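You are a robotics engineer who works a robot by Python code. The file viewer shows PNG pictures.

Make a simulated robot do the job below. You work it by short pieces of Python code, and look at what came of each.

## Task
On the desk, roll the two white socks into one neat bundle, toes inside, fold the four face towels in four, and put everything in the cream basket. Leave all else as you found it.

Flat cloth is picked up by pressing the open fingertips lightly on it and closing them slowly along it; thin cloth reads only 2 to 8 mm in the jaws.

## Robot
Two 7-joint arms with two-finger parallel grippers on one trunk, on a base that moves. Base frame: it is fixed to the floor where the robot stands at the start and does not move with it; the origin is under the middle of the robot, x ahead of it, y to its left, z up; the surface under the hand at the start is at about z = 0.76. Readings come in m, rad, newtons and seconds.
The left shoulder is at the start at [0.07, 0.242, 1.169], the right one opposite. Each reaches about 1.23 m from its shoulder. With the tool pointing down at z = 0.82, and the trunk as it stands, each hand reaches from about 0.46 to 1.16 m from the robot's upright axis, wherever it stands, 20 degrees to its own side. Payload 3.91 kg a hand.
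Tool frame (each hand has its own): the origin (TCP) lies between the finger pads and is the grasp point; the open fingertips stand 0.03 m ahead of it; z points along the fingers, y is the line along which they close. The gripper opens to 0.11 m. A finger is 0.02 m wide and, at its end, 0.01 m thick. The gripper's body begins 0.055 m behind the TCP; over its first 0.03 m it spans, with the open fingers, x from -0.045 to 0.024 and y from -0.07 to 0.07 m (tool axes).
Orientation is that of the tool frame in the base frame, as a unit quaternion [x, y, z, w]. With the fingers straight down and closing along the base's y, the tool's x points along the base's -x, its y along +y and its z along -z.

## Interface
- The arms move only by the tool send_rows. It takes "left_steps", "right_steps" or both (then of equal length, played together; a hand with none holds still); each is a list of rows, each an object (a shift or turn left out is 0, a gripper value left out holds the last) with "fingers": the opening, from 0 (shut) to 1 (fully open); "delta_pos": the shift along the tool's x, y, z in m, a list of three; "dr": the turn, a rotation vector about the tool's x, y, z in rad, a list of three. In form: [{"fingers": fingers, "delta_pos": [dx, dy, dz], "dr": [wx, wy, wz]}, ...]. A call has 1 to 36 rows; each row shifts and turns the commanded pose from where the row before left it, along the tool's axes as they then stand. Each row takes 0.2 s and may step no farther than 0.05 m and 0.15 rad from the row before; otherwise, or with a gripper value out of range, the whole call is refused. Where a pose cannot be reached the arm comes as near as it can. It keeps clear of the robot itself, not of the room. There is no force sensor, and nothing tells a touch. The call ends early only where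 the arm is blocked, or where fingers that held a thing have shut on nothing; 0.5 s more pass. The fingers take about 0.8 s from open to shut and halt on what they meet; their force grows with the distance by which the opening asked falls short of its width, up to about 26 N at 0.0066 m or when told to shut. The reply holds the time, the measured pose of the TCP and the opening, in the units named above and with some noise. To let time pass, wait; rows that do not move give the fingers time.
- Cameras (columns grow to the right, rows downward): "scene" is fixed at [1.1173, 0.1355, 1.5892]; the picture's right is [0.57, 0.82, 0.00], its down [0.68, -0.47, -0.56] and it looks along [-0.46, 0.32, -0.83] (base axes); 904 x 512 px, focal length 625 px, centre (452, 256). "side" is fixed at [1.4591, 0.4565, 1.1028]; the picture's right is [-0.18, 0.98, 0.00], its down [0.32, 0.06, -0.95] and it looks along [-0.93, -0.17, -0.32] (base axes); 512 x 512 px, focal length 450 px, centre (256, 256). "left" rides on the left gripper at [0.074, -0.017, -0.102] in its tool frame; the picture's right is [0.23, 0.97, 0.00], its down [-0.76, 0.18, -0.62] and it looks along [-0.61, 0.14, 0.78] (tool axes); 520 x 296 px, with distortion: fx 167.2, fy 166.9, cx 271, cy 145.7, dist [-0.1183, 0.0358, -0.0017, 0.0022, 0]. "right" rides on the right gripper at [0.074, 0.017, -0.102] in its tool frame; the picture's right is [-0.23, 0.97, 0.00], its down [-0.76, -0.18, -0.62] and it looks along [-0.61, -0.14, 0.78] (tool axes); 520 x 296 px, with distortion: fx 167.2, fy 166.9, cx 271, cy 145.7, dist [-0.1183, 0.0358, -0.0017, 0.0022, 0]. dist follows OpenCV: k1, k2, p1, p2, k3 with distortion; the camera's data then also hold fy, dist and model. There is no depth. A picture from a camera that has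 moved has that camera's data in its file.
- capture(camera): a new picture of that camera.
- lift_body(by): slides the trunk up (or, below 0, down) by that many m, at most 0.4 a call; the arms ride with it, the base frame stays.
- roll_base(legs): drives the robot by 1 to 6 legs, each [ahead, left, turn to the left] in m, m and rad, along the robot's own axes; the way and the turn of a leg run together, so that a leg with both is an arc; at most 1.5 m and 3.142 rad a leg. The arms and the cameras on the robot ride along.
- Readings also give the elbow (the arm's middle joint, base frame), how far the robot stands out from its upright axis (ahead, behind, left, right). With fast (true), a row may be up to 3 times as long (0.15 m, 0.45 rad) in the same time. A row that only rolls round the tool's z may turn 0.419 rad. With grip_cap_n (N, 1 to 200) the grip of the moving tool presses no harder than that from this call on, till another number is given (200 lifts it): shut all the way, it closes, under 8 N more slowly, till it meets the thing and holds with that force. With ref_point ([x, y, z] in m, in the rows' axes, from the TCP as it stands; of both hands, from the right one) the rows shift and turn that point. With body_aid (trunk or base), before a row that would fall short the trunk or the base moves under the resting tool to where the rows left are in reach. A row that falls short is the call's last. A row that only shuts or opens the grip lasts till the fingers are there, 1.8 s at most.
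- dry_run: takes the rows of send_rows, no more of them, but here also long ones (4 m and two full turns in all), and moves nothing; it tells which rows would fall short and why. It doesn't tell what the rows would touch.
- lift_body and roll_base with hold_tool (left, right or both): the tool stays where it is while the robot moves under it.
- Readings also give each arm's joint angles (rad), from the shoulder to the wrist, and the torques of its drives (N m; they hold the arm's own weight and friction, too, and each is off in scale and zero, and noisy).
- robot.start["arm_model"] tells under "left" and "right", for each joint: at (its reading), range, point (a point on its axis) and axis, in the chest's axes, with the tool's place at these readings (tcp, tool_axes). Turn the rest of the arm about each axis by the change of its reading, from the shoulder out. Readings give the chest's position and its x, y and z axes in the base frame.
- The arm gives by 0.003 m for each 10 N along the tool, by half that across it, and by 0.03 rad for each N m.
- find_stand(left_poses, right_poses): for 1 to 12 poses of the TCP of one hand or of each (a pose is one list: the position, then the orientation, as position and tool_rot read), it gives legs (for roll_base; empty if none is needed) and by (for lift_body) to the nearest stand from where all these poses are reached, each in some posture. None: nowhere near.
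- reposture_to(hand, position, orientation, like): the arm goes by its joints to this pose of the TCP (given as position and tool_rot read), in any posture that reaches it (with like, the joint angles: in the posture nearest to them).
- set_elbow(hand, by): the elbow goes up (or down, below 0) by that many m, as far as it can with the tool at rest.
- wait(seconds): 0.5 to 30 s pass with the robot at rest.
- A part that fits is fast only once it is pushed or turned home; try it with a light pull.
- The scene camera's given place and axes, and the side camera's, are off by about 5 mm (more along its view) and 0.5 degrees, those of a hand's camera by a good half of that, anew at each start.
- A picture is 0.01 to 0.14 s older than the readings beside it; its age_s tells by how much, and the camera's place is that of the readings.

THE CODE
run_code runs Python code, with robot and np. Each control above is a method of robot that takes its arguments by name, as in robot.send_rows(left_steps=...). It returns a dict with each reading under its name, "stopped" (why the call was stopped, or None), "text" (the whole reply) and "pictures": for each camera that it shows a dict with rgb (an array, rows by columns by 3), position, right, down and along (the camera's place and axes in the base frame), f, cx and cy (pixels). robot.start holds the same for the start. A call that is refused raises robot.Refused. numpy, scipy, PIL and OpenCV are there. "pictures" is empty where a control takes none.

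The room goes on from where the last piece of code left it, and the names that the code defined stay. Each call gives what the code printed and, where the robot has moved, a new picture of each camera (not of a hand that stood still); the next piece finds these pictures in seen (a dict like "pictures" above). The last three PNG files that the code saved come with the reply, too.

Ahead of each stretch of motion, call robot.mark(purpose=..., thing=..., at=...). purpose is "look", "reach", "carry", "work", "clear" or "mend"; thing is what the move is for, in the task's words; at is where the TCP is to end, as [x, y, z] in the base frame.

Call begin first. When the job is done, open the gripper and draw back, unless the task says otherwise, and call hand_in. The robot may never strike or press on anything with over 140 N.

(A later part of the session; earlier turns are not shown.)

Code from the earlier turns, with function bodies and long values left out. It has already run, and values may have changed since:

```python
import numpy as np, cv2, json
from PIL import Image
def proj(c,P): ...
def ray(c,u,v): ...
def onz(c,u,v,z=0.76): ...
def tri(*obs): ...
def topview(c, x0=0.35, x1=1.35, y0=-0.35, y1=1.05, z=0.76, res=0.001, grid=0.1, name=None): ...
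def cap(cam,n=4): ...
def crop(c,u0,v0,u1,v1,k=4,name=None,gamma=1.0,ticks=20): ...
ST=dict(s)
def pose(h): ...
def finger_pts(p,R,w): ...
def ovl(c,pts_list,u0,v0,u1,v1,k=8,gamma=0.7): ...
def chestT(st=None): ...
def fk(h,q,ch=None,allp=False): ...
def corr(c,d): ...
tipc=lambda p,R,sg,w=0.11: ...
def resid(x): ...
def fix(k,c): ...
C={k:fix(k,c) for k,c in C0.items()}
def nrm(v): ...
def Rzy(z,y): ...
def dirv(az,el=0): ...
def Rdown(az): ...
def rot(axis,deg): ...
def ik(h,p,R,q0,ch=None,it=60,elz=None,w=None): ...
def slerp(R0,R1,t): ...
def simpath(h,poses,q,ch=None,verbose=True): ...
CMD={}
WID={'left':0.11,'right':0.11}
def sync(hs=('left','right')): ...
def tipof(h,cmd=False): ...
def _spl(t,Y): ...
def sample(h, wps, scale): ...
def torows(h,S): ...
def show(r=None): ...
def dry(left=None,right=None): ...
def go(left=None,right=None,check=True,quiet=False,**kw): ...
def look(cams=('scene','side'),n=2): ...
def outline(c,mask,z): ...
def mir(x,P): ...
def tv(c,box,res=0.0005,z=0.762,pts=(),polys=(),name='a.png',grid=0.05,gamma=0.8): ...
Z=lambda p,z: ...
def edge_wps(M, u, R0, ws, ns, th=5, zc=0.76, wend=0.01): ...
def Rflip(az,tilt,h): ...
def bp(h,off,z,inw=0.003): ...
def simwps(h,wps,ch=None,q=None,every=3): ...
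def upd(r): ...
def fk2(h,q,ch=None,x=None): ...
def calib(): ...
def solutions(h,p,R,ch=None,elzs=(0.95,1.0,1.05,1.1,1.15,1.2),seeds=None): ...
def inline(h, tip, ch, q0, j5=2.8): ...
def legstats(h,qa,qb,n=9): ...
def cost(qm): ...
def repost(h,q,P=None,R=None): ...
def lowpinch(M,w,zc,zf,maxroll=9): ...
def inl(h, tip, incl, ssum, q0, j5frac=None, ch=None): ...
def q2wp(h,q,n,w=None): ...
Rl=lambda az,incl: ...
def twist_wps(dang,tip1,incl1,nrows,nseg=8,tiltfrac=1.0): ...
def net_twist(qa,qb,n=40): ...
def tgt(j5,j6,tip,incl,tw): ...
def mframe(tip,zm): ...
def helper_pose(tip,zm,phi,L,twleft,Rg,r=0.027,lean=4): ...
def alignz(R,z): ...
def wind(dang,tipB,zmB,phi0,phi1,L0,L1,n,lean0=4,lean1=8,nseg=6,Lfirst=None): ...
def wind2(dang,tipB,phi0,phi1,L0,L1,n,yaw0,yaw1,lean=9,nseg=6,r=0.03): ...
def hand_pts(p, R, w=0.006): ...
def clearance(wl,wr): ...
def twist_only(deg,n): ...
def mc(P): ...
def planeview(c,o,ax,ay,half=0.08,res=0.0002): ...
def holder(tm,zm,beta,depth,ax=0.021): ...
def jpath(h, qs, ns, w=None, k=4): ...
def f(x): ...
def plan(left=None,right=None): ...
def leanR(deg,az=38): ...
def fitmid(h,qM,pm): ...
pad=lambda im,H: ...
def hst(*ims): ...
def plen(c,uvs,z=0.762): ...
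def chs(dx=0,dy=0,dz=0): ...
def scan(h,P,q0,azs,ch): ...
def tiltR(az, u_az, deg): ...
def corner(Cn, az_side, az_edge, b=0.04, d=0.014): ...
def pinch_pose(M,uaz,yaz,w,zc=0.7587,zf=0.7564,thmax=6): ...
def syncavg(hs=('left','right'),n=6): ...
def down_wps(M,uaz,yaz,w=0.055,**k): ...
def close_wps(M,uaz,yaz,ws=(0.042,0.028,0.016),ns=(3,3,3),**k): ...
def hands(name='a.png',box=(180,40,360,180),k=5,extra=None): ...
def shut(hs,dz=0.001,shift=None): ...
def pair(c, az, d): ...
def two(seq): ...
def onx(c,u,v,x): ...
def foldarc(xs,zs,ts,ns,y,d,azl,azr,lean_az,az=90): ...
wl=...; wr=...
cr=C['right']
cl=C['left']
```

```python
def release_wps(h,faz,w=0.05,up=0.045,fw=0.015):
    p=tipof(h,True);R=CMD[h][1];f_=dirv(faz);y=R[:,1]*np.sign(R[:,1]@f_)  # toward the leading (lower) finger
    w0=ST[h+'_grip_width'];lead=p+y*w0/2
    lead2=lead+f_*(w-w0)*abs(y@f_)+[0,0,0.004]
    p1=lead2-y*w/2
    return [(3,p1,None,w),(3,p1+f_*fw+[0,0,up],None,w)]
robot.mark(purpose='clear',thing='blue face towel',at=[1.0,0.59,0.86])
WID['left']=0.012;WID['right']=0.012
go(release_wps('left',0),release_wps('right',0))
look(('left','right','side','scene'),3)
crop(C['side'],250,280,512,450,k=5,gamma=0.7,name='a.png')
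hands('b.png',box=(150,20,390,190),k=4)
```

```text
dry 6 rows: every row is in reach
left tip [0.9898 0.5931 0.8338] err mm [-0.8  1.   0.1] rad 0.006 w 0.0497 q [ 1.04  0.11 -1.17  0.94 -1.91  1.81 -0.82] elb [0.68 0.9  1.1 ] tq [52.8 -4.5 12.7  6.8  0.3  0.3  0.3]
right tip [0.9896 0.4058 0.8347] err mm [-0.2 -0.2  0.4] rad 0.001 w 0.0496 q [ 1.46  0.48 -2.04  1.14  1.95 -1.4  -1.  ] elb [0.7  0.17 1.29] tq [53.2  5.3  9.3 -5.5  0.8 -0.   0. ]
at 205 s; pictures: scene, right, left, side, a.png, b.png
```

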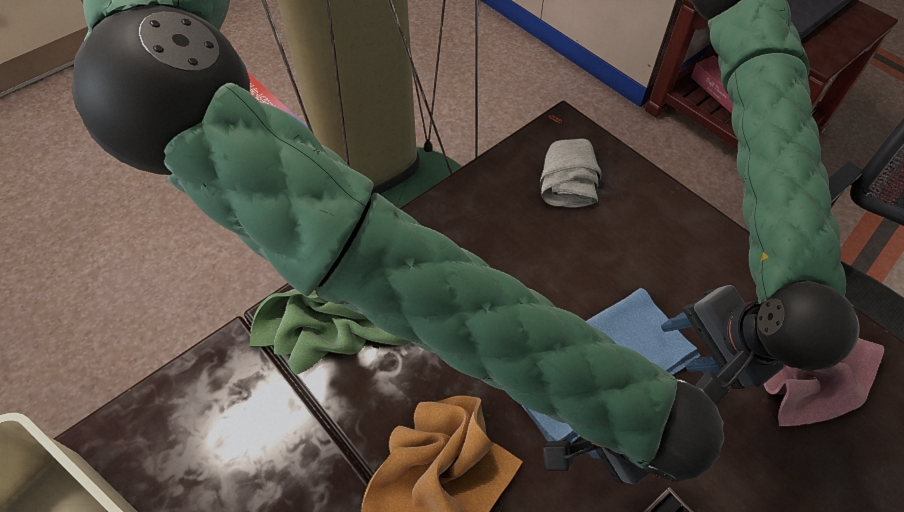

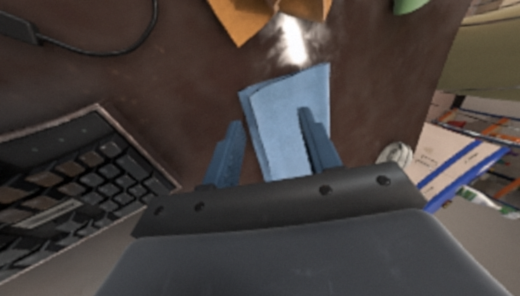

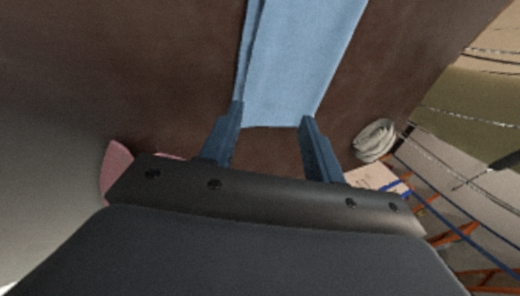

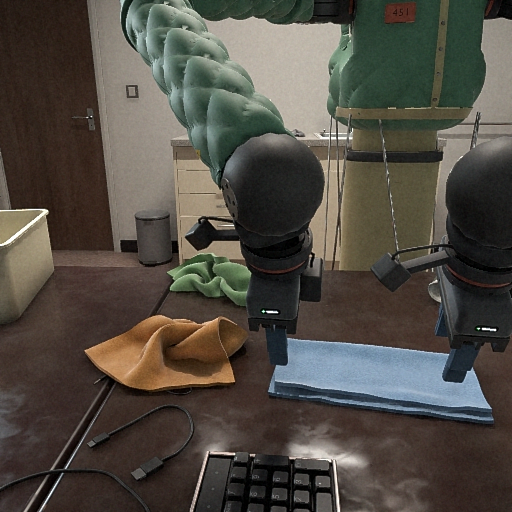

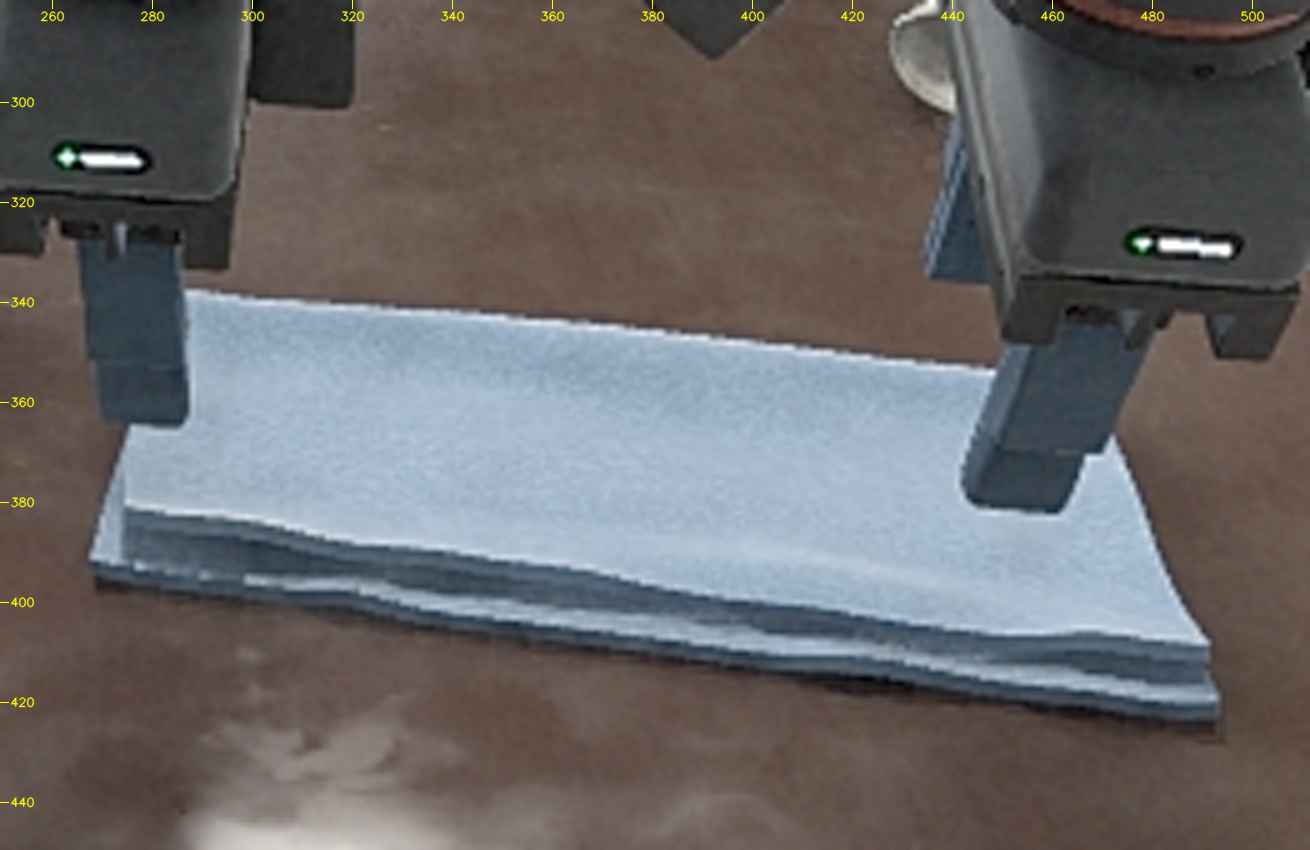

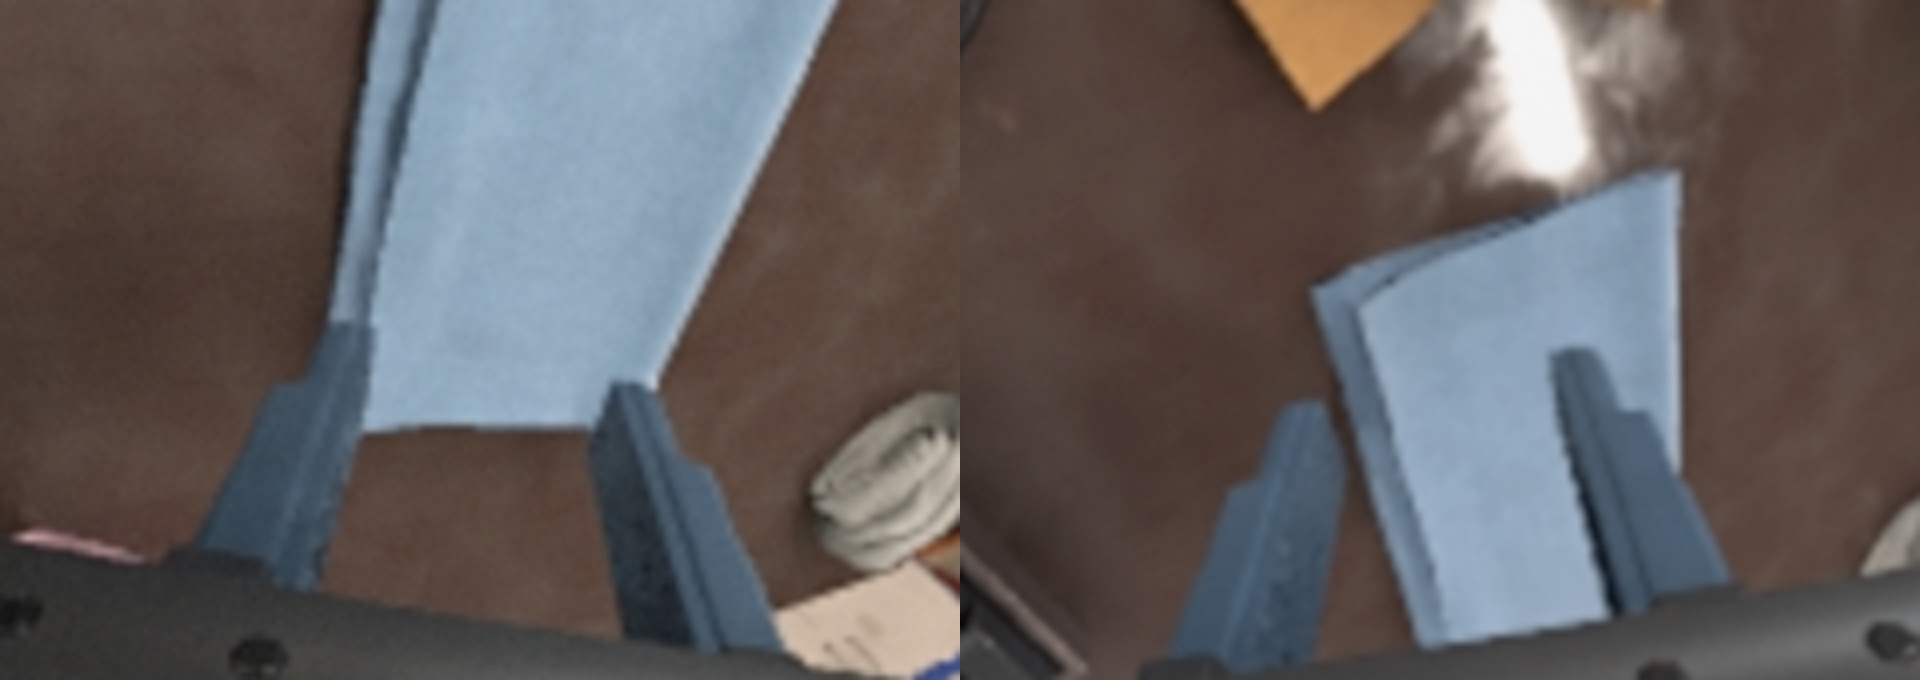

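```python
print(onz(C['left'],150+370/4,20+430/4,0.768),onz(C['left'],150+590/4,20+427/4,0.770),onz(C['scene'],641,288,0.77))
sync()
M2=np.array([0.935,0.654-0.045]);k2=dict(zc=0.7675,zf=0.7555,thmax=14)
c2,R2=pinch_pose(M2,90,90,0.06,**k2)
wl=[(8,c2+[0,0,0.035],R2,0.06),(3,c2+[0,0,0.002],R2,0.06)]
wr=[(4,(0.88,0.31,0.875),Rdown(195),None),(7,(0.665,0.11,0.87),Rdown(230),0.055)]
print(clearance(wl,wr));simwps('left',wl,every=4);simwps('right',wr,every=4)
robot.mark(purpose='reach',thing='blue face towel',at=[float(a) for a in c2+[0,0,0.03]])
go(wl,wr)
look(('left','right','side','scene'),3)
Image.fromarray(hst(crop(C['left'],150,20,390,190,k=4,gamma=0.8,ticks=0),crop(C['side'],380,300,512,450,k=5,gamma=0.7))).save('a.png')
crop(C['right'],100,0,440,200,k=4,gamma=0.8,name='b.png')
```

```text
[0.99032383 0.64661958 0.768     ] [0.89903374 0.64897215 0.77      ] [0.87590345 0.65249745 0.77      ]
[0.052 0.084 0.131 0.187 0.248 0.294 0.338 0.38  0.419 0.454 0.48 ]
left 3 [0.96 0.62 0.85] [ 1.01  0.3  -1.27  1.3  -2.    1.6  -1.54] err 0.000 elb [0.67 1.   1.08]
left 7 [0.94 0.64 0.83] [ 0.97  0.44 -1.32  1.48 -2.02  1.34 -2.18] err 0.000 elb [0.63 1.07 1.08]
left 10 [0.94 0.64 0.79] [ 0.94  0.43 -1.33  1.44 -2.03  1.31 -2.2 ] err 0.000 elb [0.63 1.06 1.06]
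right 3 [0.88 0.31 0.9 ] [ 1.63  0.88 -2.16  1.78  1.48 -1.03 -0.9 ] err 0.000 elb [ 0.6  -0.01  1.35]
right 7 [0.74 0.18 0.9 ] [ 1.71  1.22 -2.28  2.02  1.33 -1.03 -1.38] err 0.000 elb [ 0.44 -0.11  1.36]
right 10 [0.66 0.11 0.9 ] [ 1.75  1.45 -2.34  2.1   1.26 -1.05 -1.71] err 0.000 elb [ 0.32 -0.15  1.35]
dry 16 rows: every row is in reach
left tip [0.9346 0.6389 0.7659] err mm [-0.5 -0.3  1.6] rad 0.009 w 0.0585 q [ 0.94  0.42 -1.33  1.42 -2.04  1.31 -2.2 ] elb [0.62 1.06 1.07] tq [43.6  4.  14.8  5.7 -0.6 -0.5  0.4]
right tip [0.6661 0.1093 0.8699] err mm [ 1.1 -0.8 -0.1] rad 0.002 w 0.0556 q [ 1.54  1.45 -2.11  2.08  1.26 -1.08 -1.73] elb [ 0.3  -0.15  1.34] tq [19.1  4.9  8.9  1.2  0.5  0.1  0. ]
at 210 s; pictures: scene, right, left, side, a.png, b.png
```

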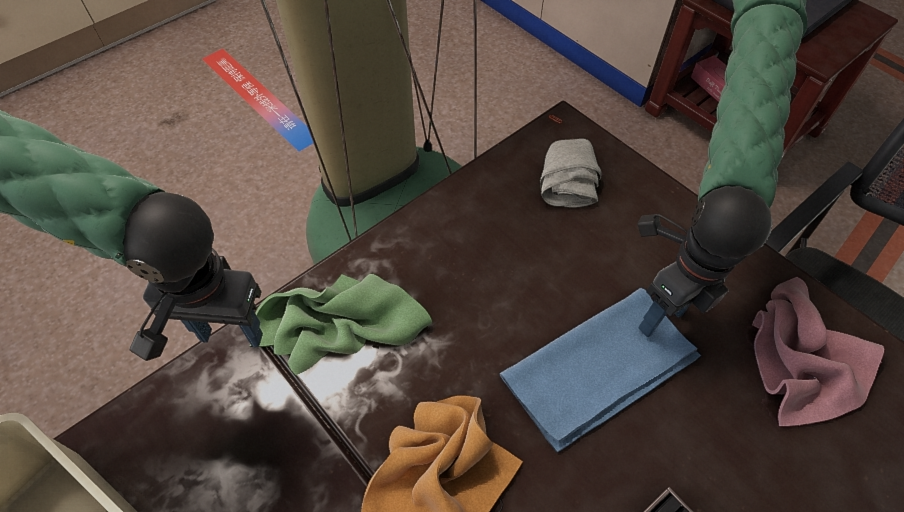

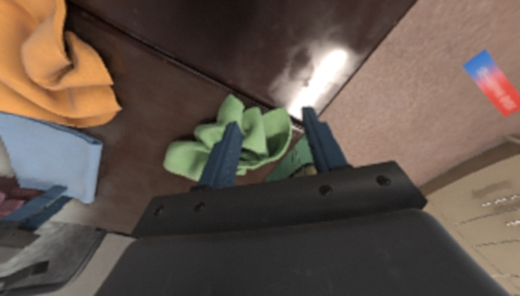

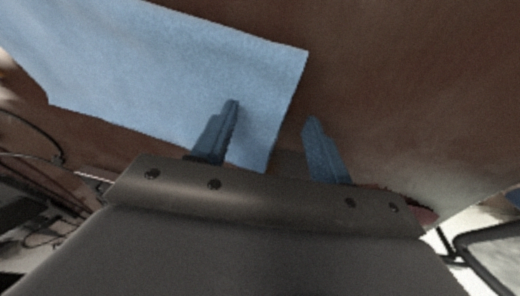

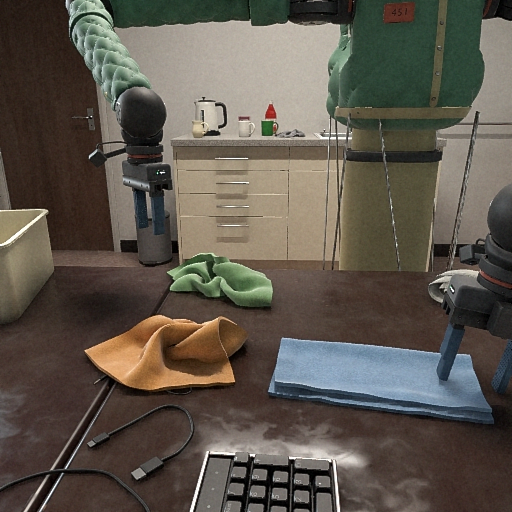

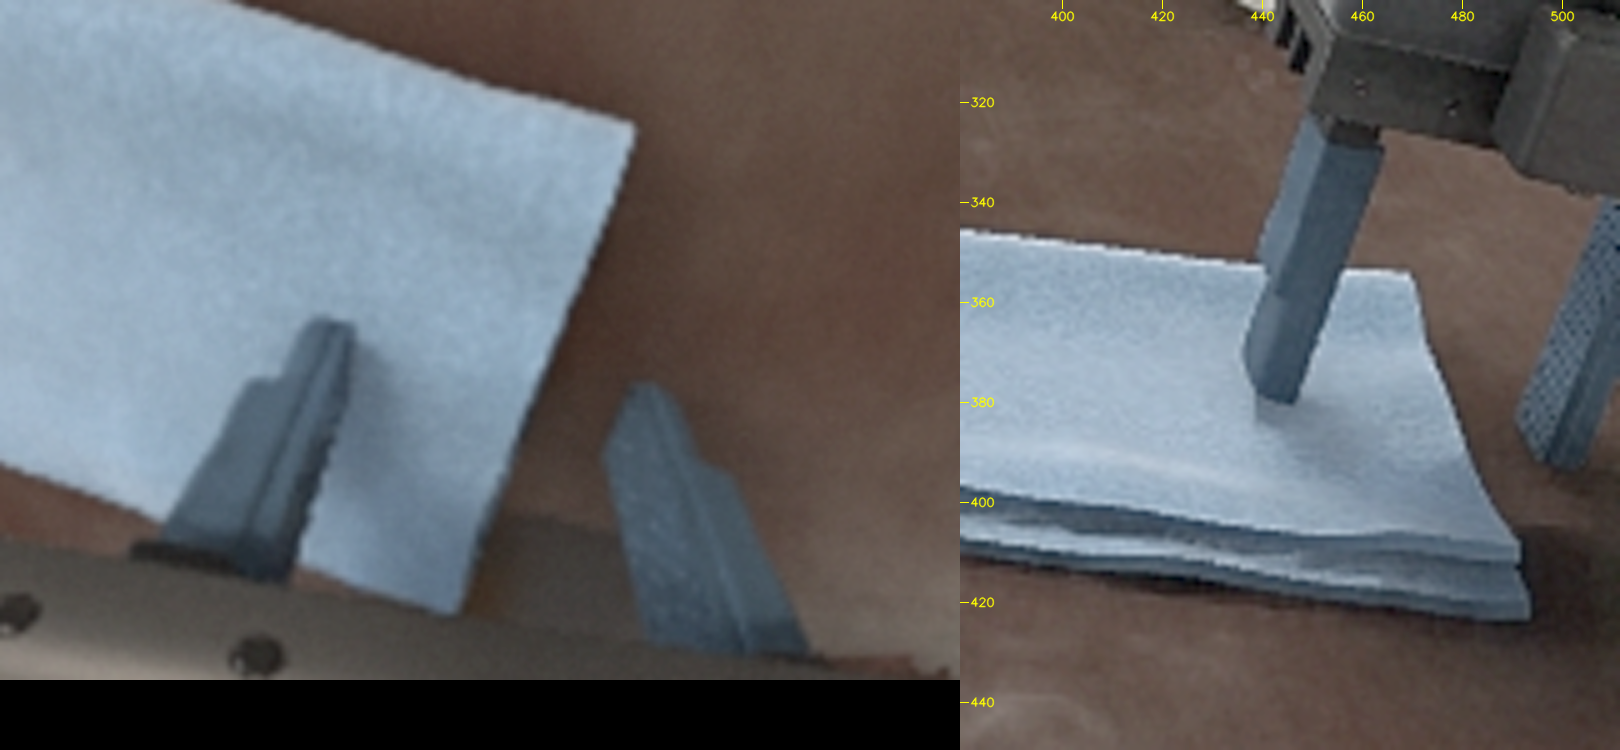

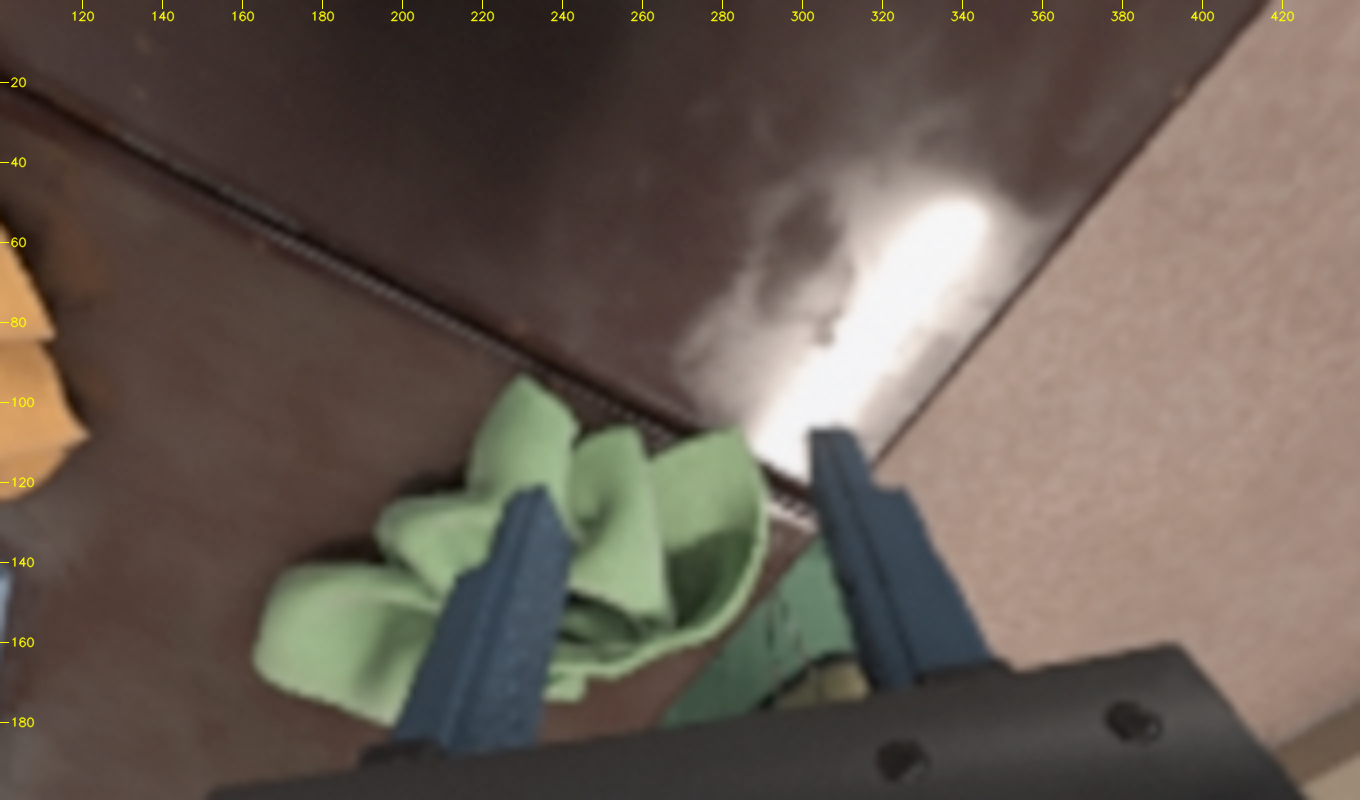

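```python
CG=dict(C)
k2=dict(zc=0.7695,zf=0.7555,thmax=15)
wl=close_wps(M2,90,90,ws=(0.055,0.043,0.031,0.021),ns=(2,3,3,3),**k2)
try: go(wl,None)
except RuntimeError as e: print(e)
look(('left','side'),2)
a=hst(crop(C['left'],150,20,390,190,k=4,gamma=0.8,ticks=0),crop(C['side'],380,300,512,450,k=5,gamma=0.7))
Image.fromarray(a).save('a.png')
```

```text
dry 11 rows: every row is in reach
left tip [0.9353 0.6189 0.7663] err mm [ 0.2 -0.8 -0.5] rad 0.006 w 0.0197 q [ 0.92  0.41 -1.3   1.42 -2.    1.25 -2.23] elb [0.61 1.06 1.06] tq [45.2  1.7 15.2  8.8 -0.1 -0.2  0.2]
right tip [0.6659 0.1095 0.8699] err mm [ 0.9 -0.6 -0.1] rad 0.002 w 0.0556 q [ 1.54  1.46 -2.11  2.09  1.25 -1.08 -1.72] elb [ 0.3  -0.15  1.34] tq [19.9  4.3  8.9  2.   0.2  0.1 -0.1]
at 212 s; pictures: scene, left, side, a.png
```

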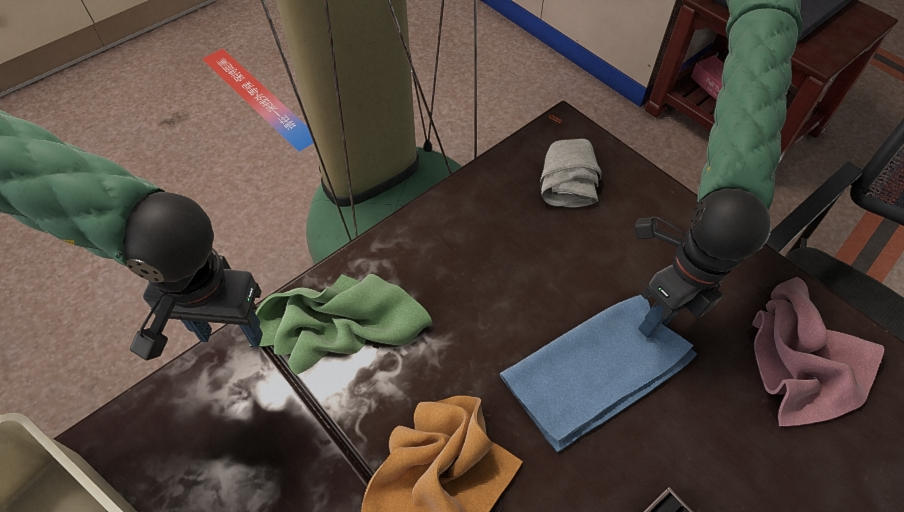

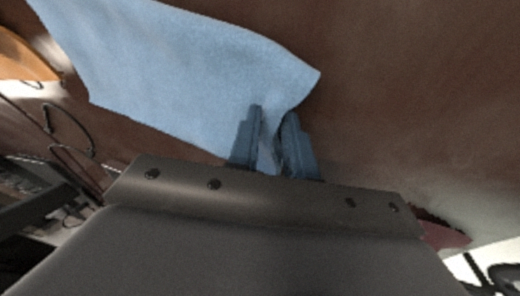

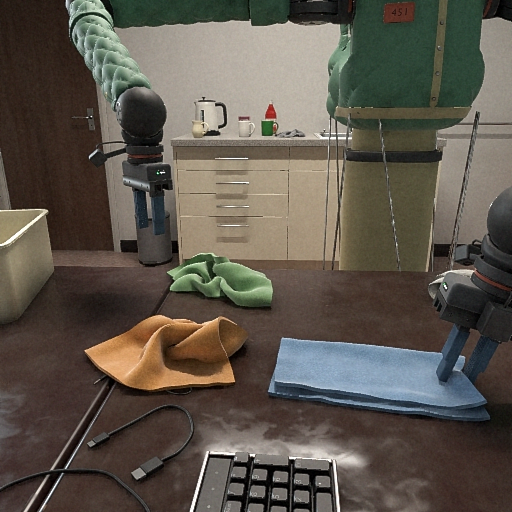

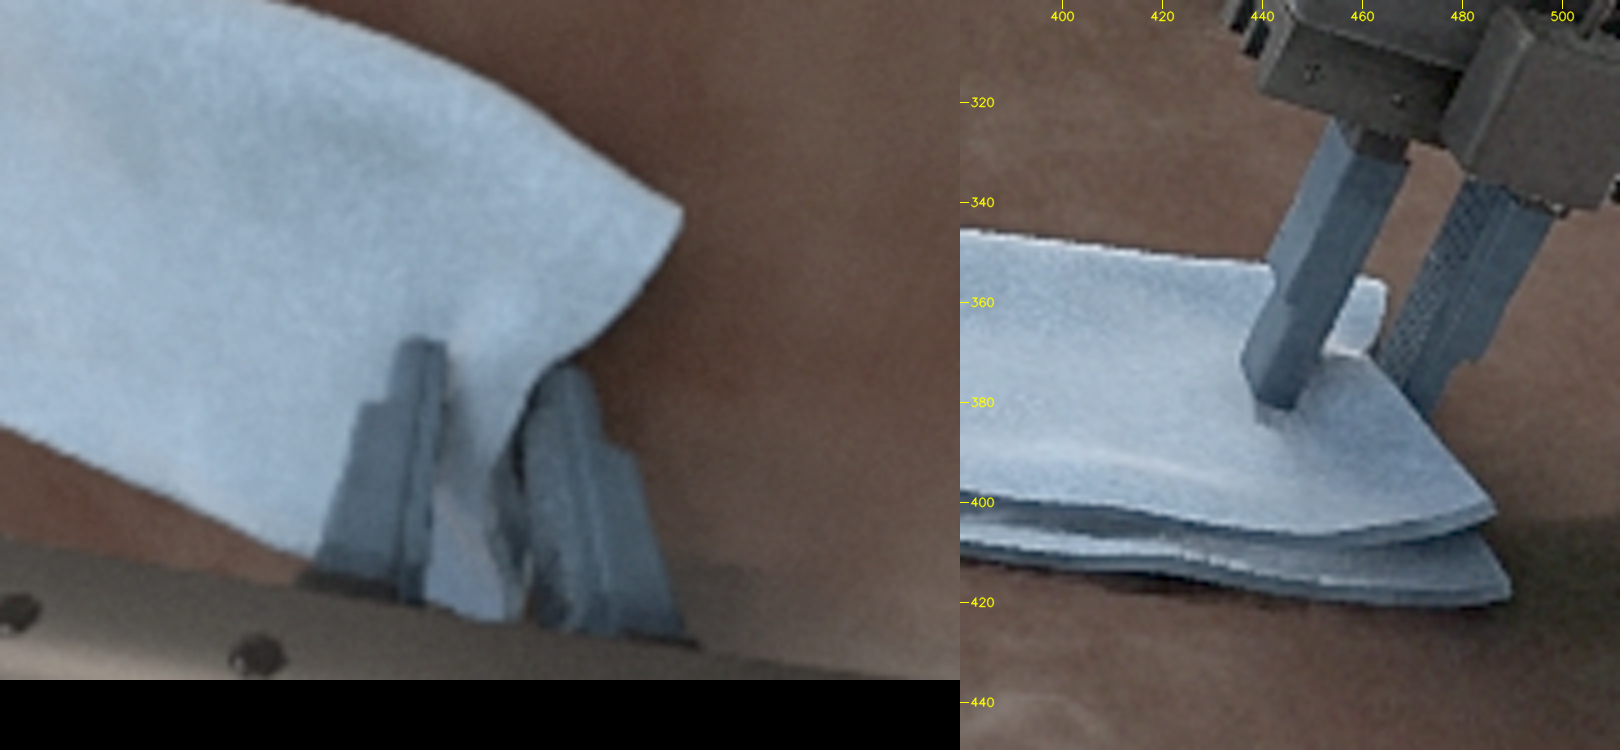

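```python
shut(('left',),dz=-0.0005,shift={'left':-0.005*dirv(90)})
look(('left','side'),2)
a=hst(crop(C['left'],150,20,390,190,k=4,gamma=0.8,ticks=0),crop(C['side'],380,300,512,450,k=5,gamma=0.7))
Image.fromarray(a).save('a.png')
```

```text
left tip [0.9347 0.6137 0.767 ] err mm [-0.4 -0.8  0.7] rad 0.003 w 0.0081 q [ 0.92  0.41 -1.3   1.42 -2.    1.25 -2.23] elb [0.61 1.06 1.06] tq [43.8  2.2 14.5  6.4  0.1 -0.1  0.5]
right tip [0.6658 0.1095 0.8698] err mm [ 0.8 -0.6 -0.2] rad 0.002 w 0.0556 q [ 1.54  1.46 -2.11  2.09  1.25 -1.08 -1.72] elb [ 0.3  -0.15  1.34] tq [20.4  5.2  9.2  3.   0.2  0.2  0.1]
at 213 s; pictures: scene, left, side, a.png
```

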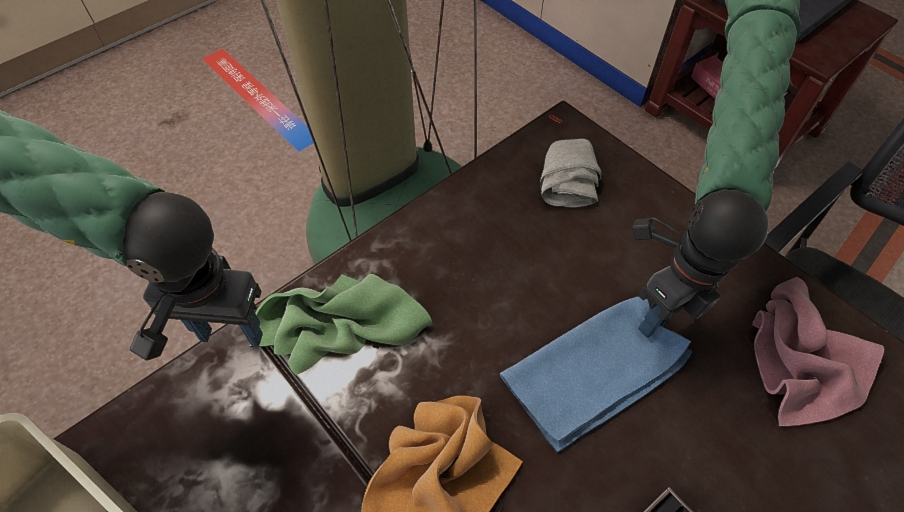

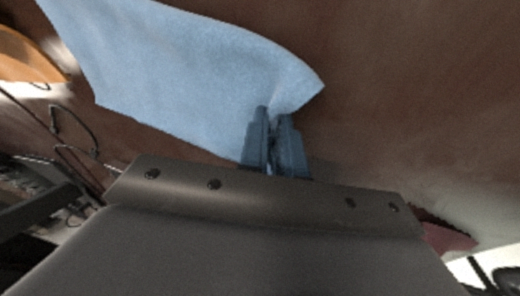

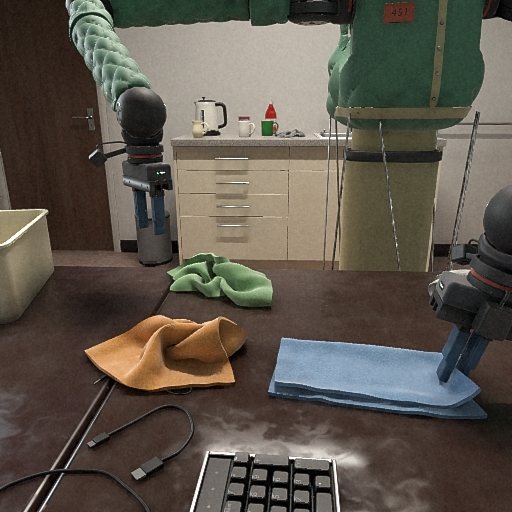

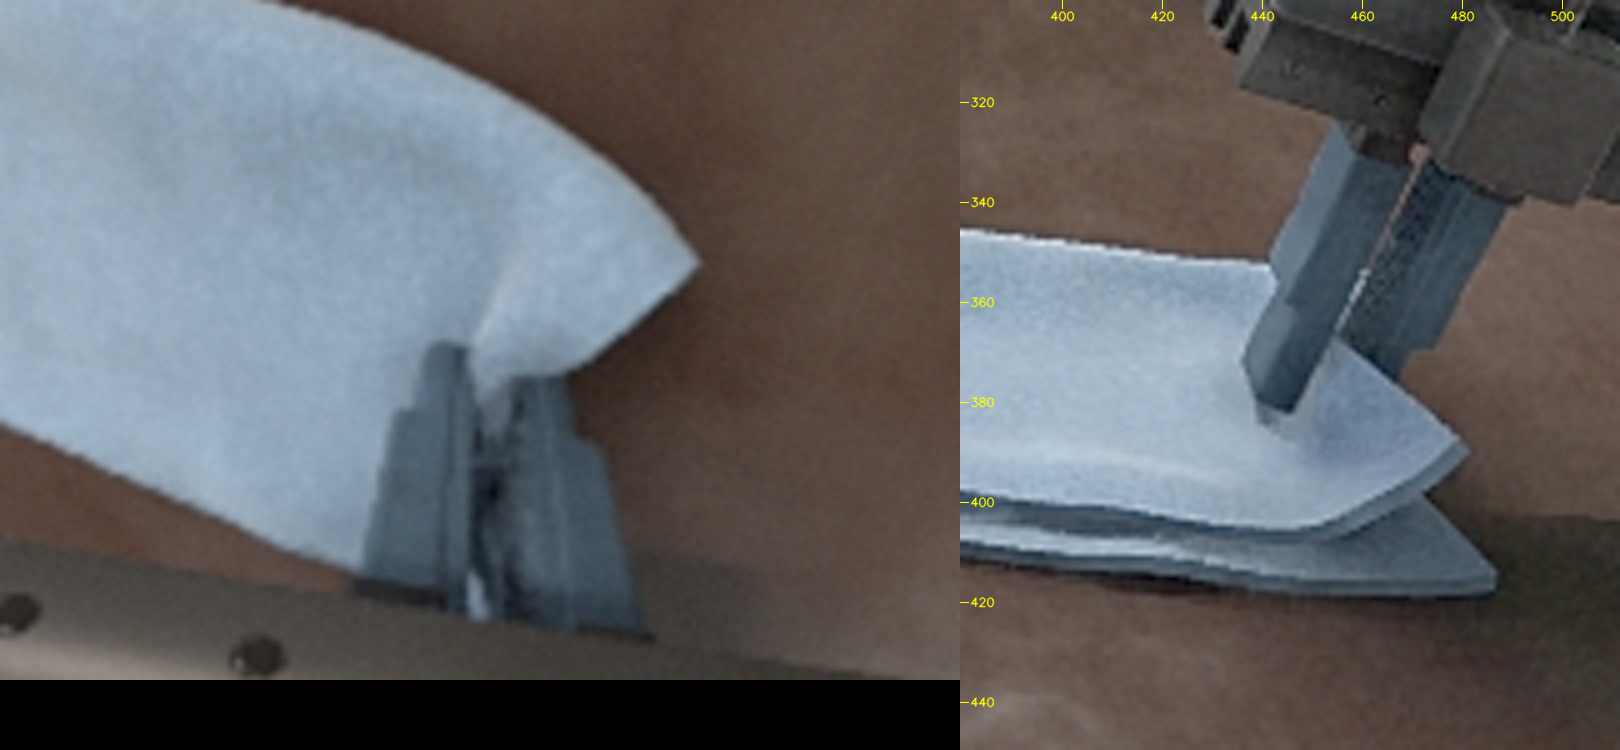

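```python
robot.mark(purpose='work',thing='blue face towel',at=[0.935,0.43,0.81])
wl=[(2,(0.935,0.60,0.80),tiltR(90,90,-10),None),(3,(0.935,0.555,0.842),tiltR(90,90,0),None),(2,(0.935,0.515,0.85),tiltR(90,90,9),None)]
simwps('left',wl,every=7)
go(wl,None)
look(('left','side','scene'),2)
a=hst(crop(C['left'],120,0,420,190,k=3,gamma=0.8,ticks=0),crop(C['side'],260,260,512,450,k=4,gamma=0.7))
Image.fromarray(a).save('a.png')
```

```text
left 6 [0.94 0.51 0.88] [ 1.11  0.15 -1.44  1.31 -2.1   1.64 -2.  ] err 0.000 elb [0.7  0.92 1.12]
dry 7 rows: every row is in reach
left tip [0.9354 0.5127 0.8496] err mm [ 0.3 -2.3 -0.4] rad 0.005 w 0.0071 q [ 1.11  0.15 -1.45  1.31 -2.1   1.64 -2.  ] elb [0.69 0.92 1.12] tq [50.1 -3.6 16.8  6.3 -0.2  0.1  0.4]
right tip [0.6659 0.1089 0.8695] err mm [ 0.8 -1.2 -0.5] rad 0.004 w 0.0556 q [ 1.54  1.46 -2.11  2.09  1.25 -1.08 -1.72] elb [ 0.3  -0.15  1.34] tq [18.4  4.7  8.4  3.3  0.2  0.2 -0.1]
at 216 s; pictures: scene, left, side, a.png
```

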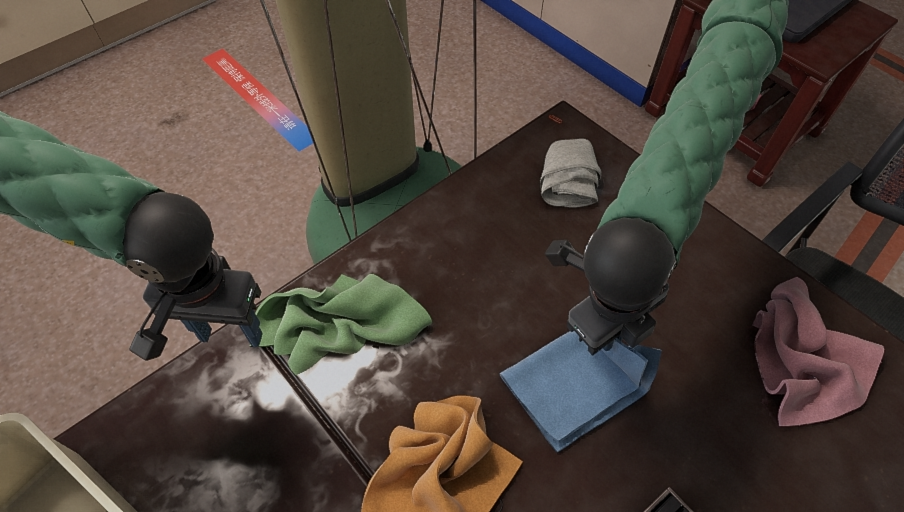

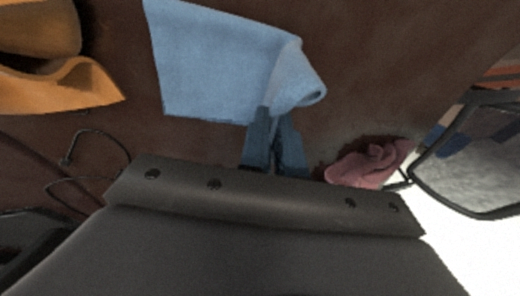

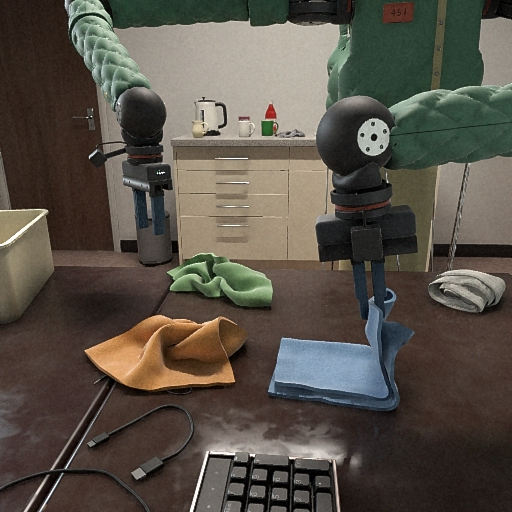

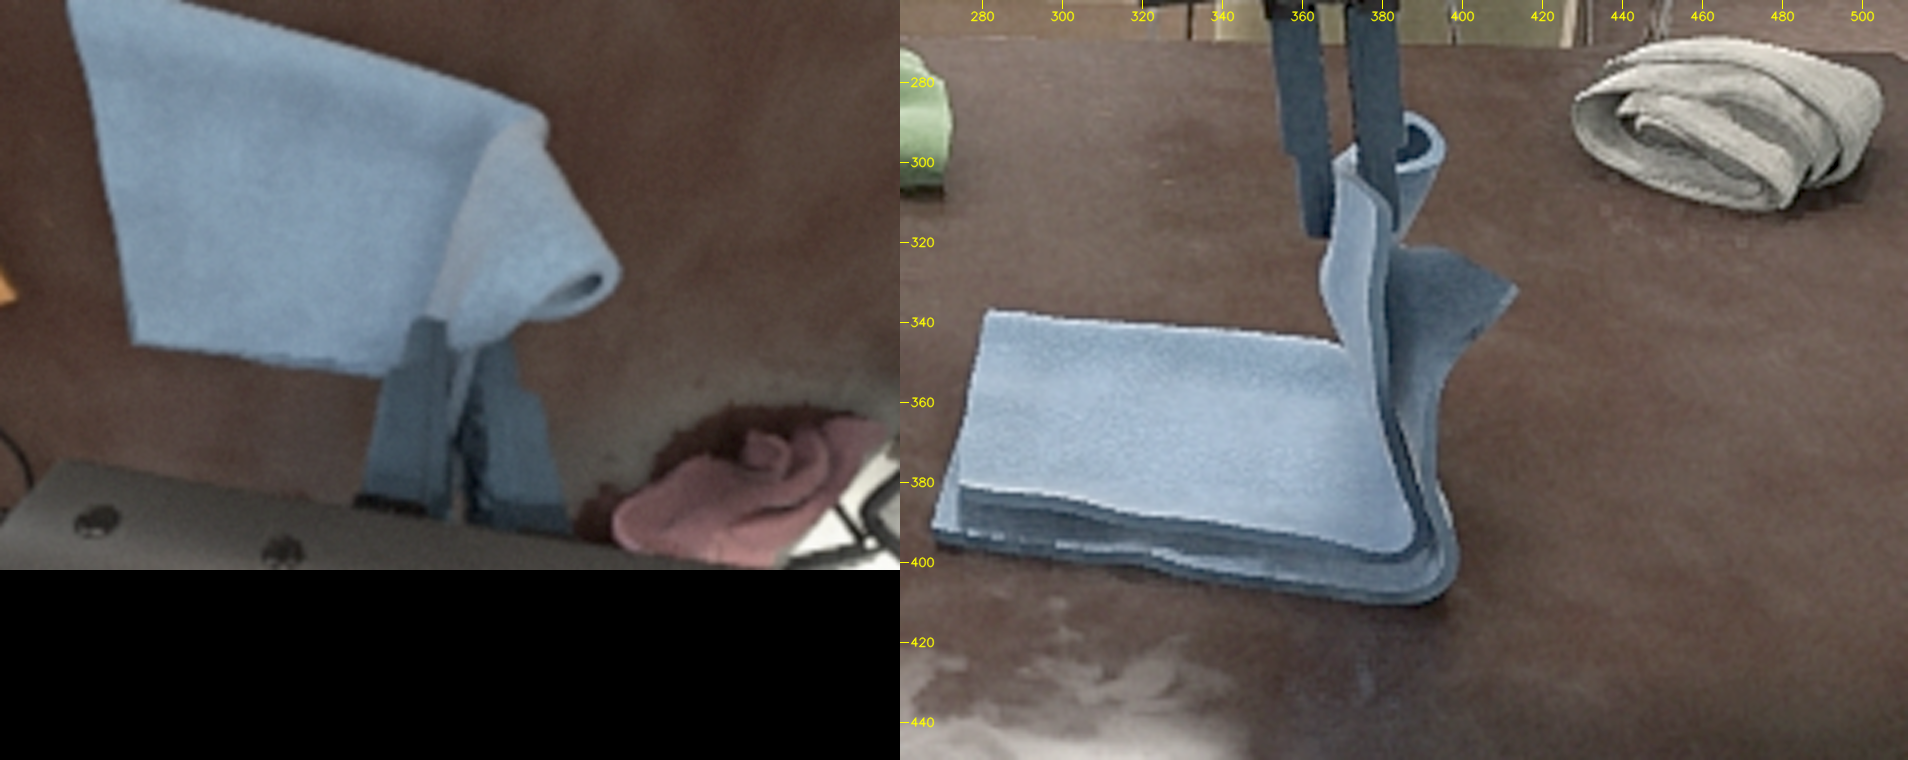

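```python
wl=[(2,(0.935,0.475,0.836),tiltR(90,90,18),None),(2,(0.935,0.445,0.808),tiltR(90,90,26),None),(2,(0.935,0.433,0.790),tiltR(90,90,30),None)]
q,e=simwps('left',wl,every=2)
if e<0.002:
    go(wl,None)
    look(('left','side','scene','right'),2)
    a=hst(crop(C['left'],120,0,420,190,k=3,gamma=0.8,ticks=0),crop(C['side'],230,280,430,430,k=5,gamma=0.7))
    Image.fromarray(a).save('a.png')
    Image.fromarray(hst(tv(C['left'],(0.82,1.05,0.33,0.58),z=0.775,name=None),tv(C['scene'],(0.82,1.05,0.33,0.58),z=0.775,name=None),tv(C['side'],(0.82,1.05,0.33,0.58),z=0.775,name=None))).save('b.png')
```

```text
left 1 [0.94 0.47 0.86] [ 1.13  0.02 -1.51  1.16 -2.13  1.72 -1.99] err 0.000 elb [0.7  0.84 1.13]
left 3 [0.94 0.43 0.83] [ 1.13 -0.12 -1.58  0.97 -2.16  1.76 -2.02] err 0.000 elb [0.69 0.77 1.13]
left 5 [0.94 0.42 0.82] [ 1.12 -0.19 -1.62  0.85 -2.18  1.77 -2.04] err 0.000 elb [0.68 0.73 1.13]
dry 6 rows: every row is in reach
left tip [0.9364 0.4319 0.7898] err mm [ 1.4 -1.2 -0.3] rad 0.004 w 0.007 q [ 1.12 -0.19 -1.62  0.84 -2.18  1.77 -2.04] elb [0.67 0.74 1.13] tq [ 49.  -10.7  11.5   4.   -0.4   0.6   0.4]
right tip [0.6658 0.1093 0.8698] err mm [ 0.8 -0.8 -0.2] rad 0.002 w 0.0556 q [ 1.54  1.46 -2.11  2.09  1.25 -1.09 -1.72] elb [ 0.3  -0.15  1.34] tq [19.8  4.5  8.6  2.7  0.4  0.1  0.1]
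at 218 s; pictures: scene, left, side, a.png, b.png
```

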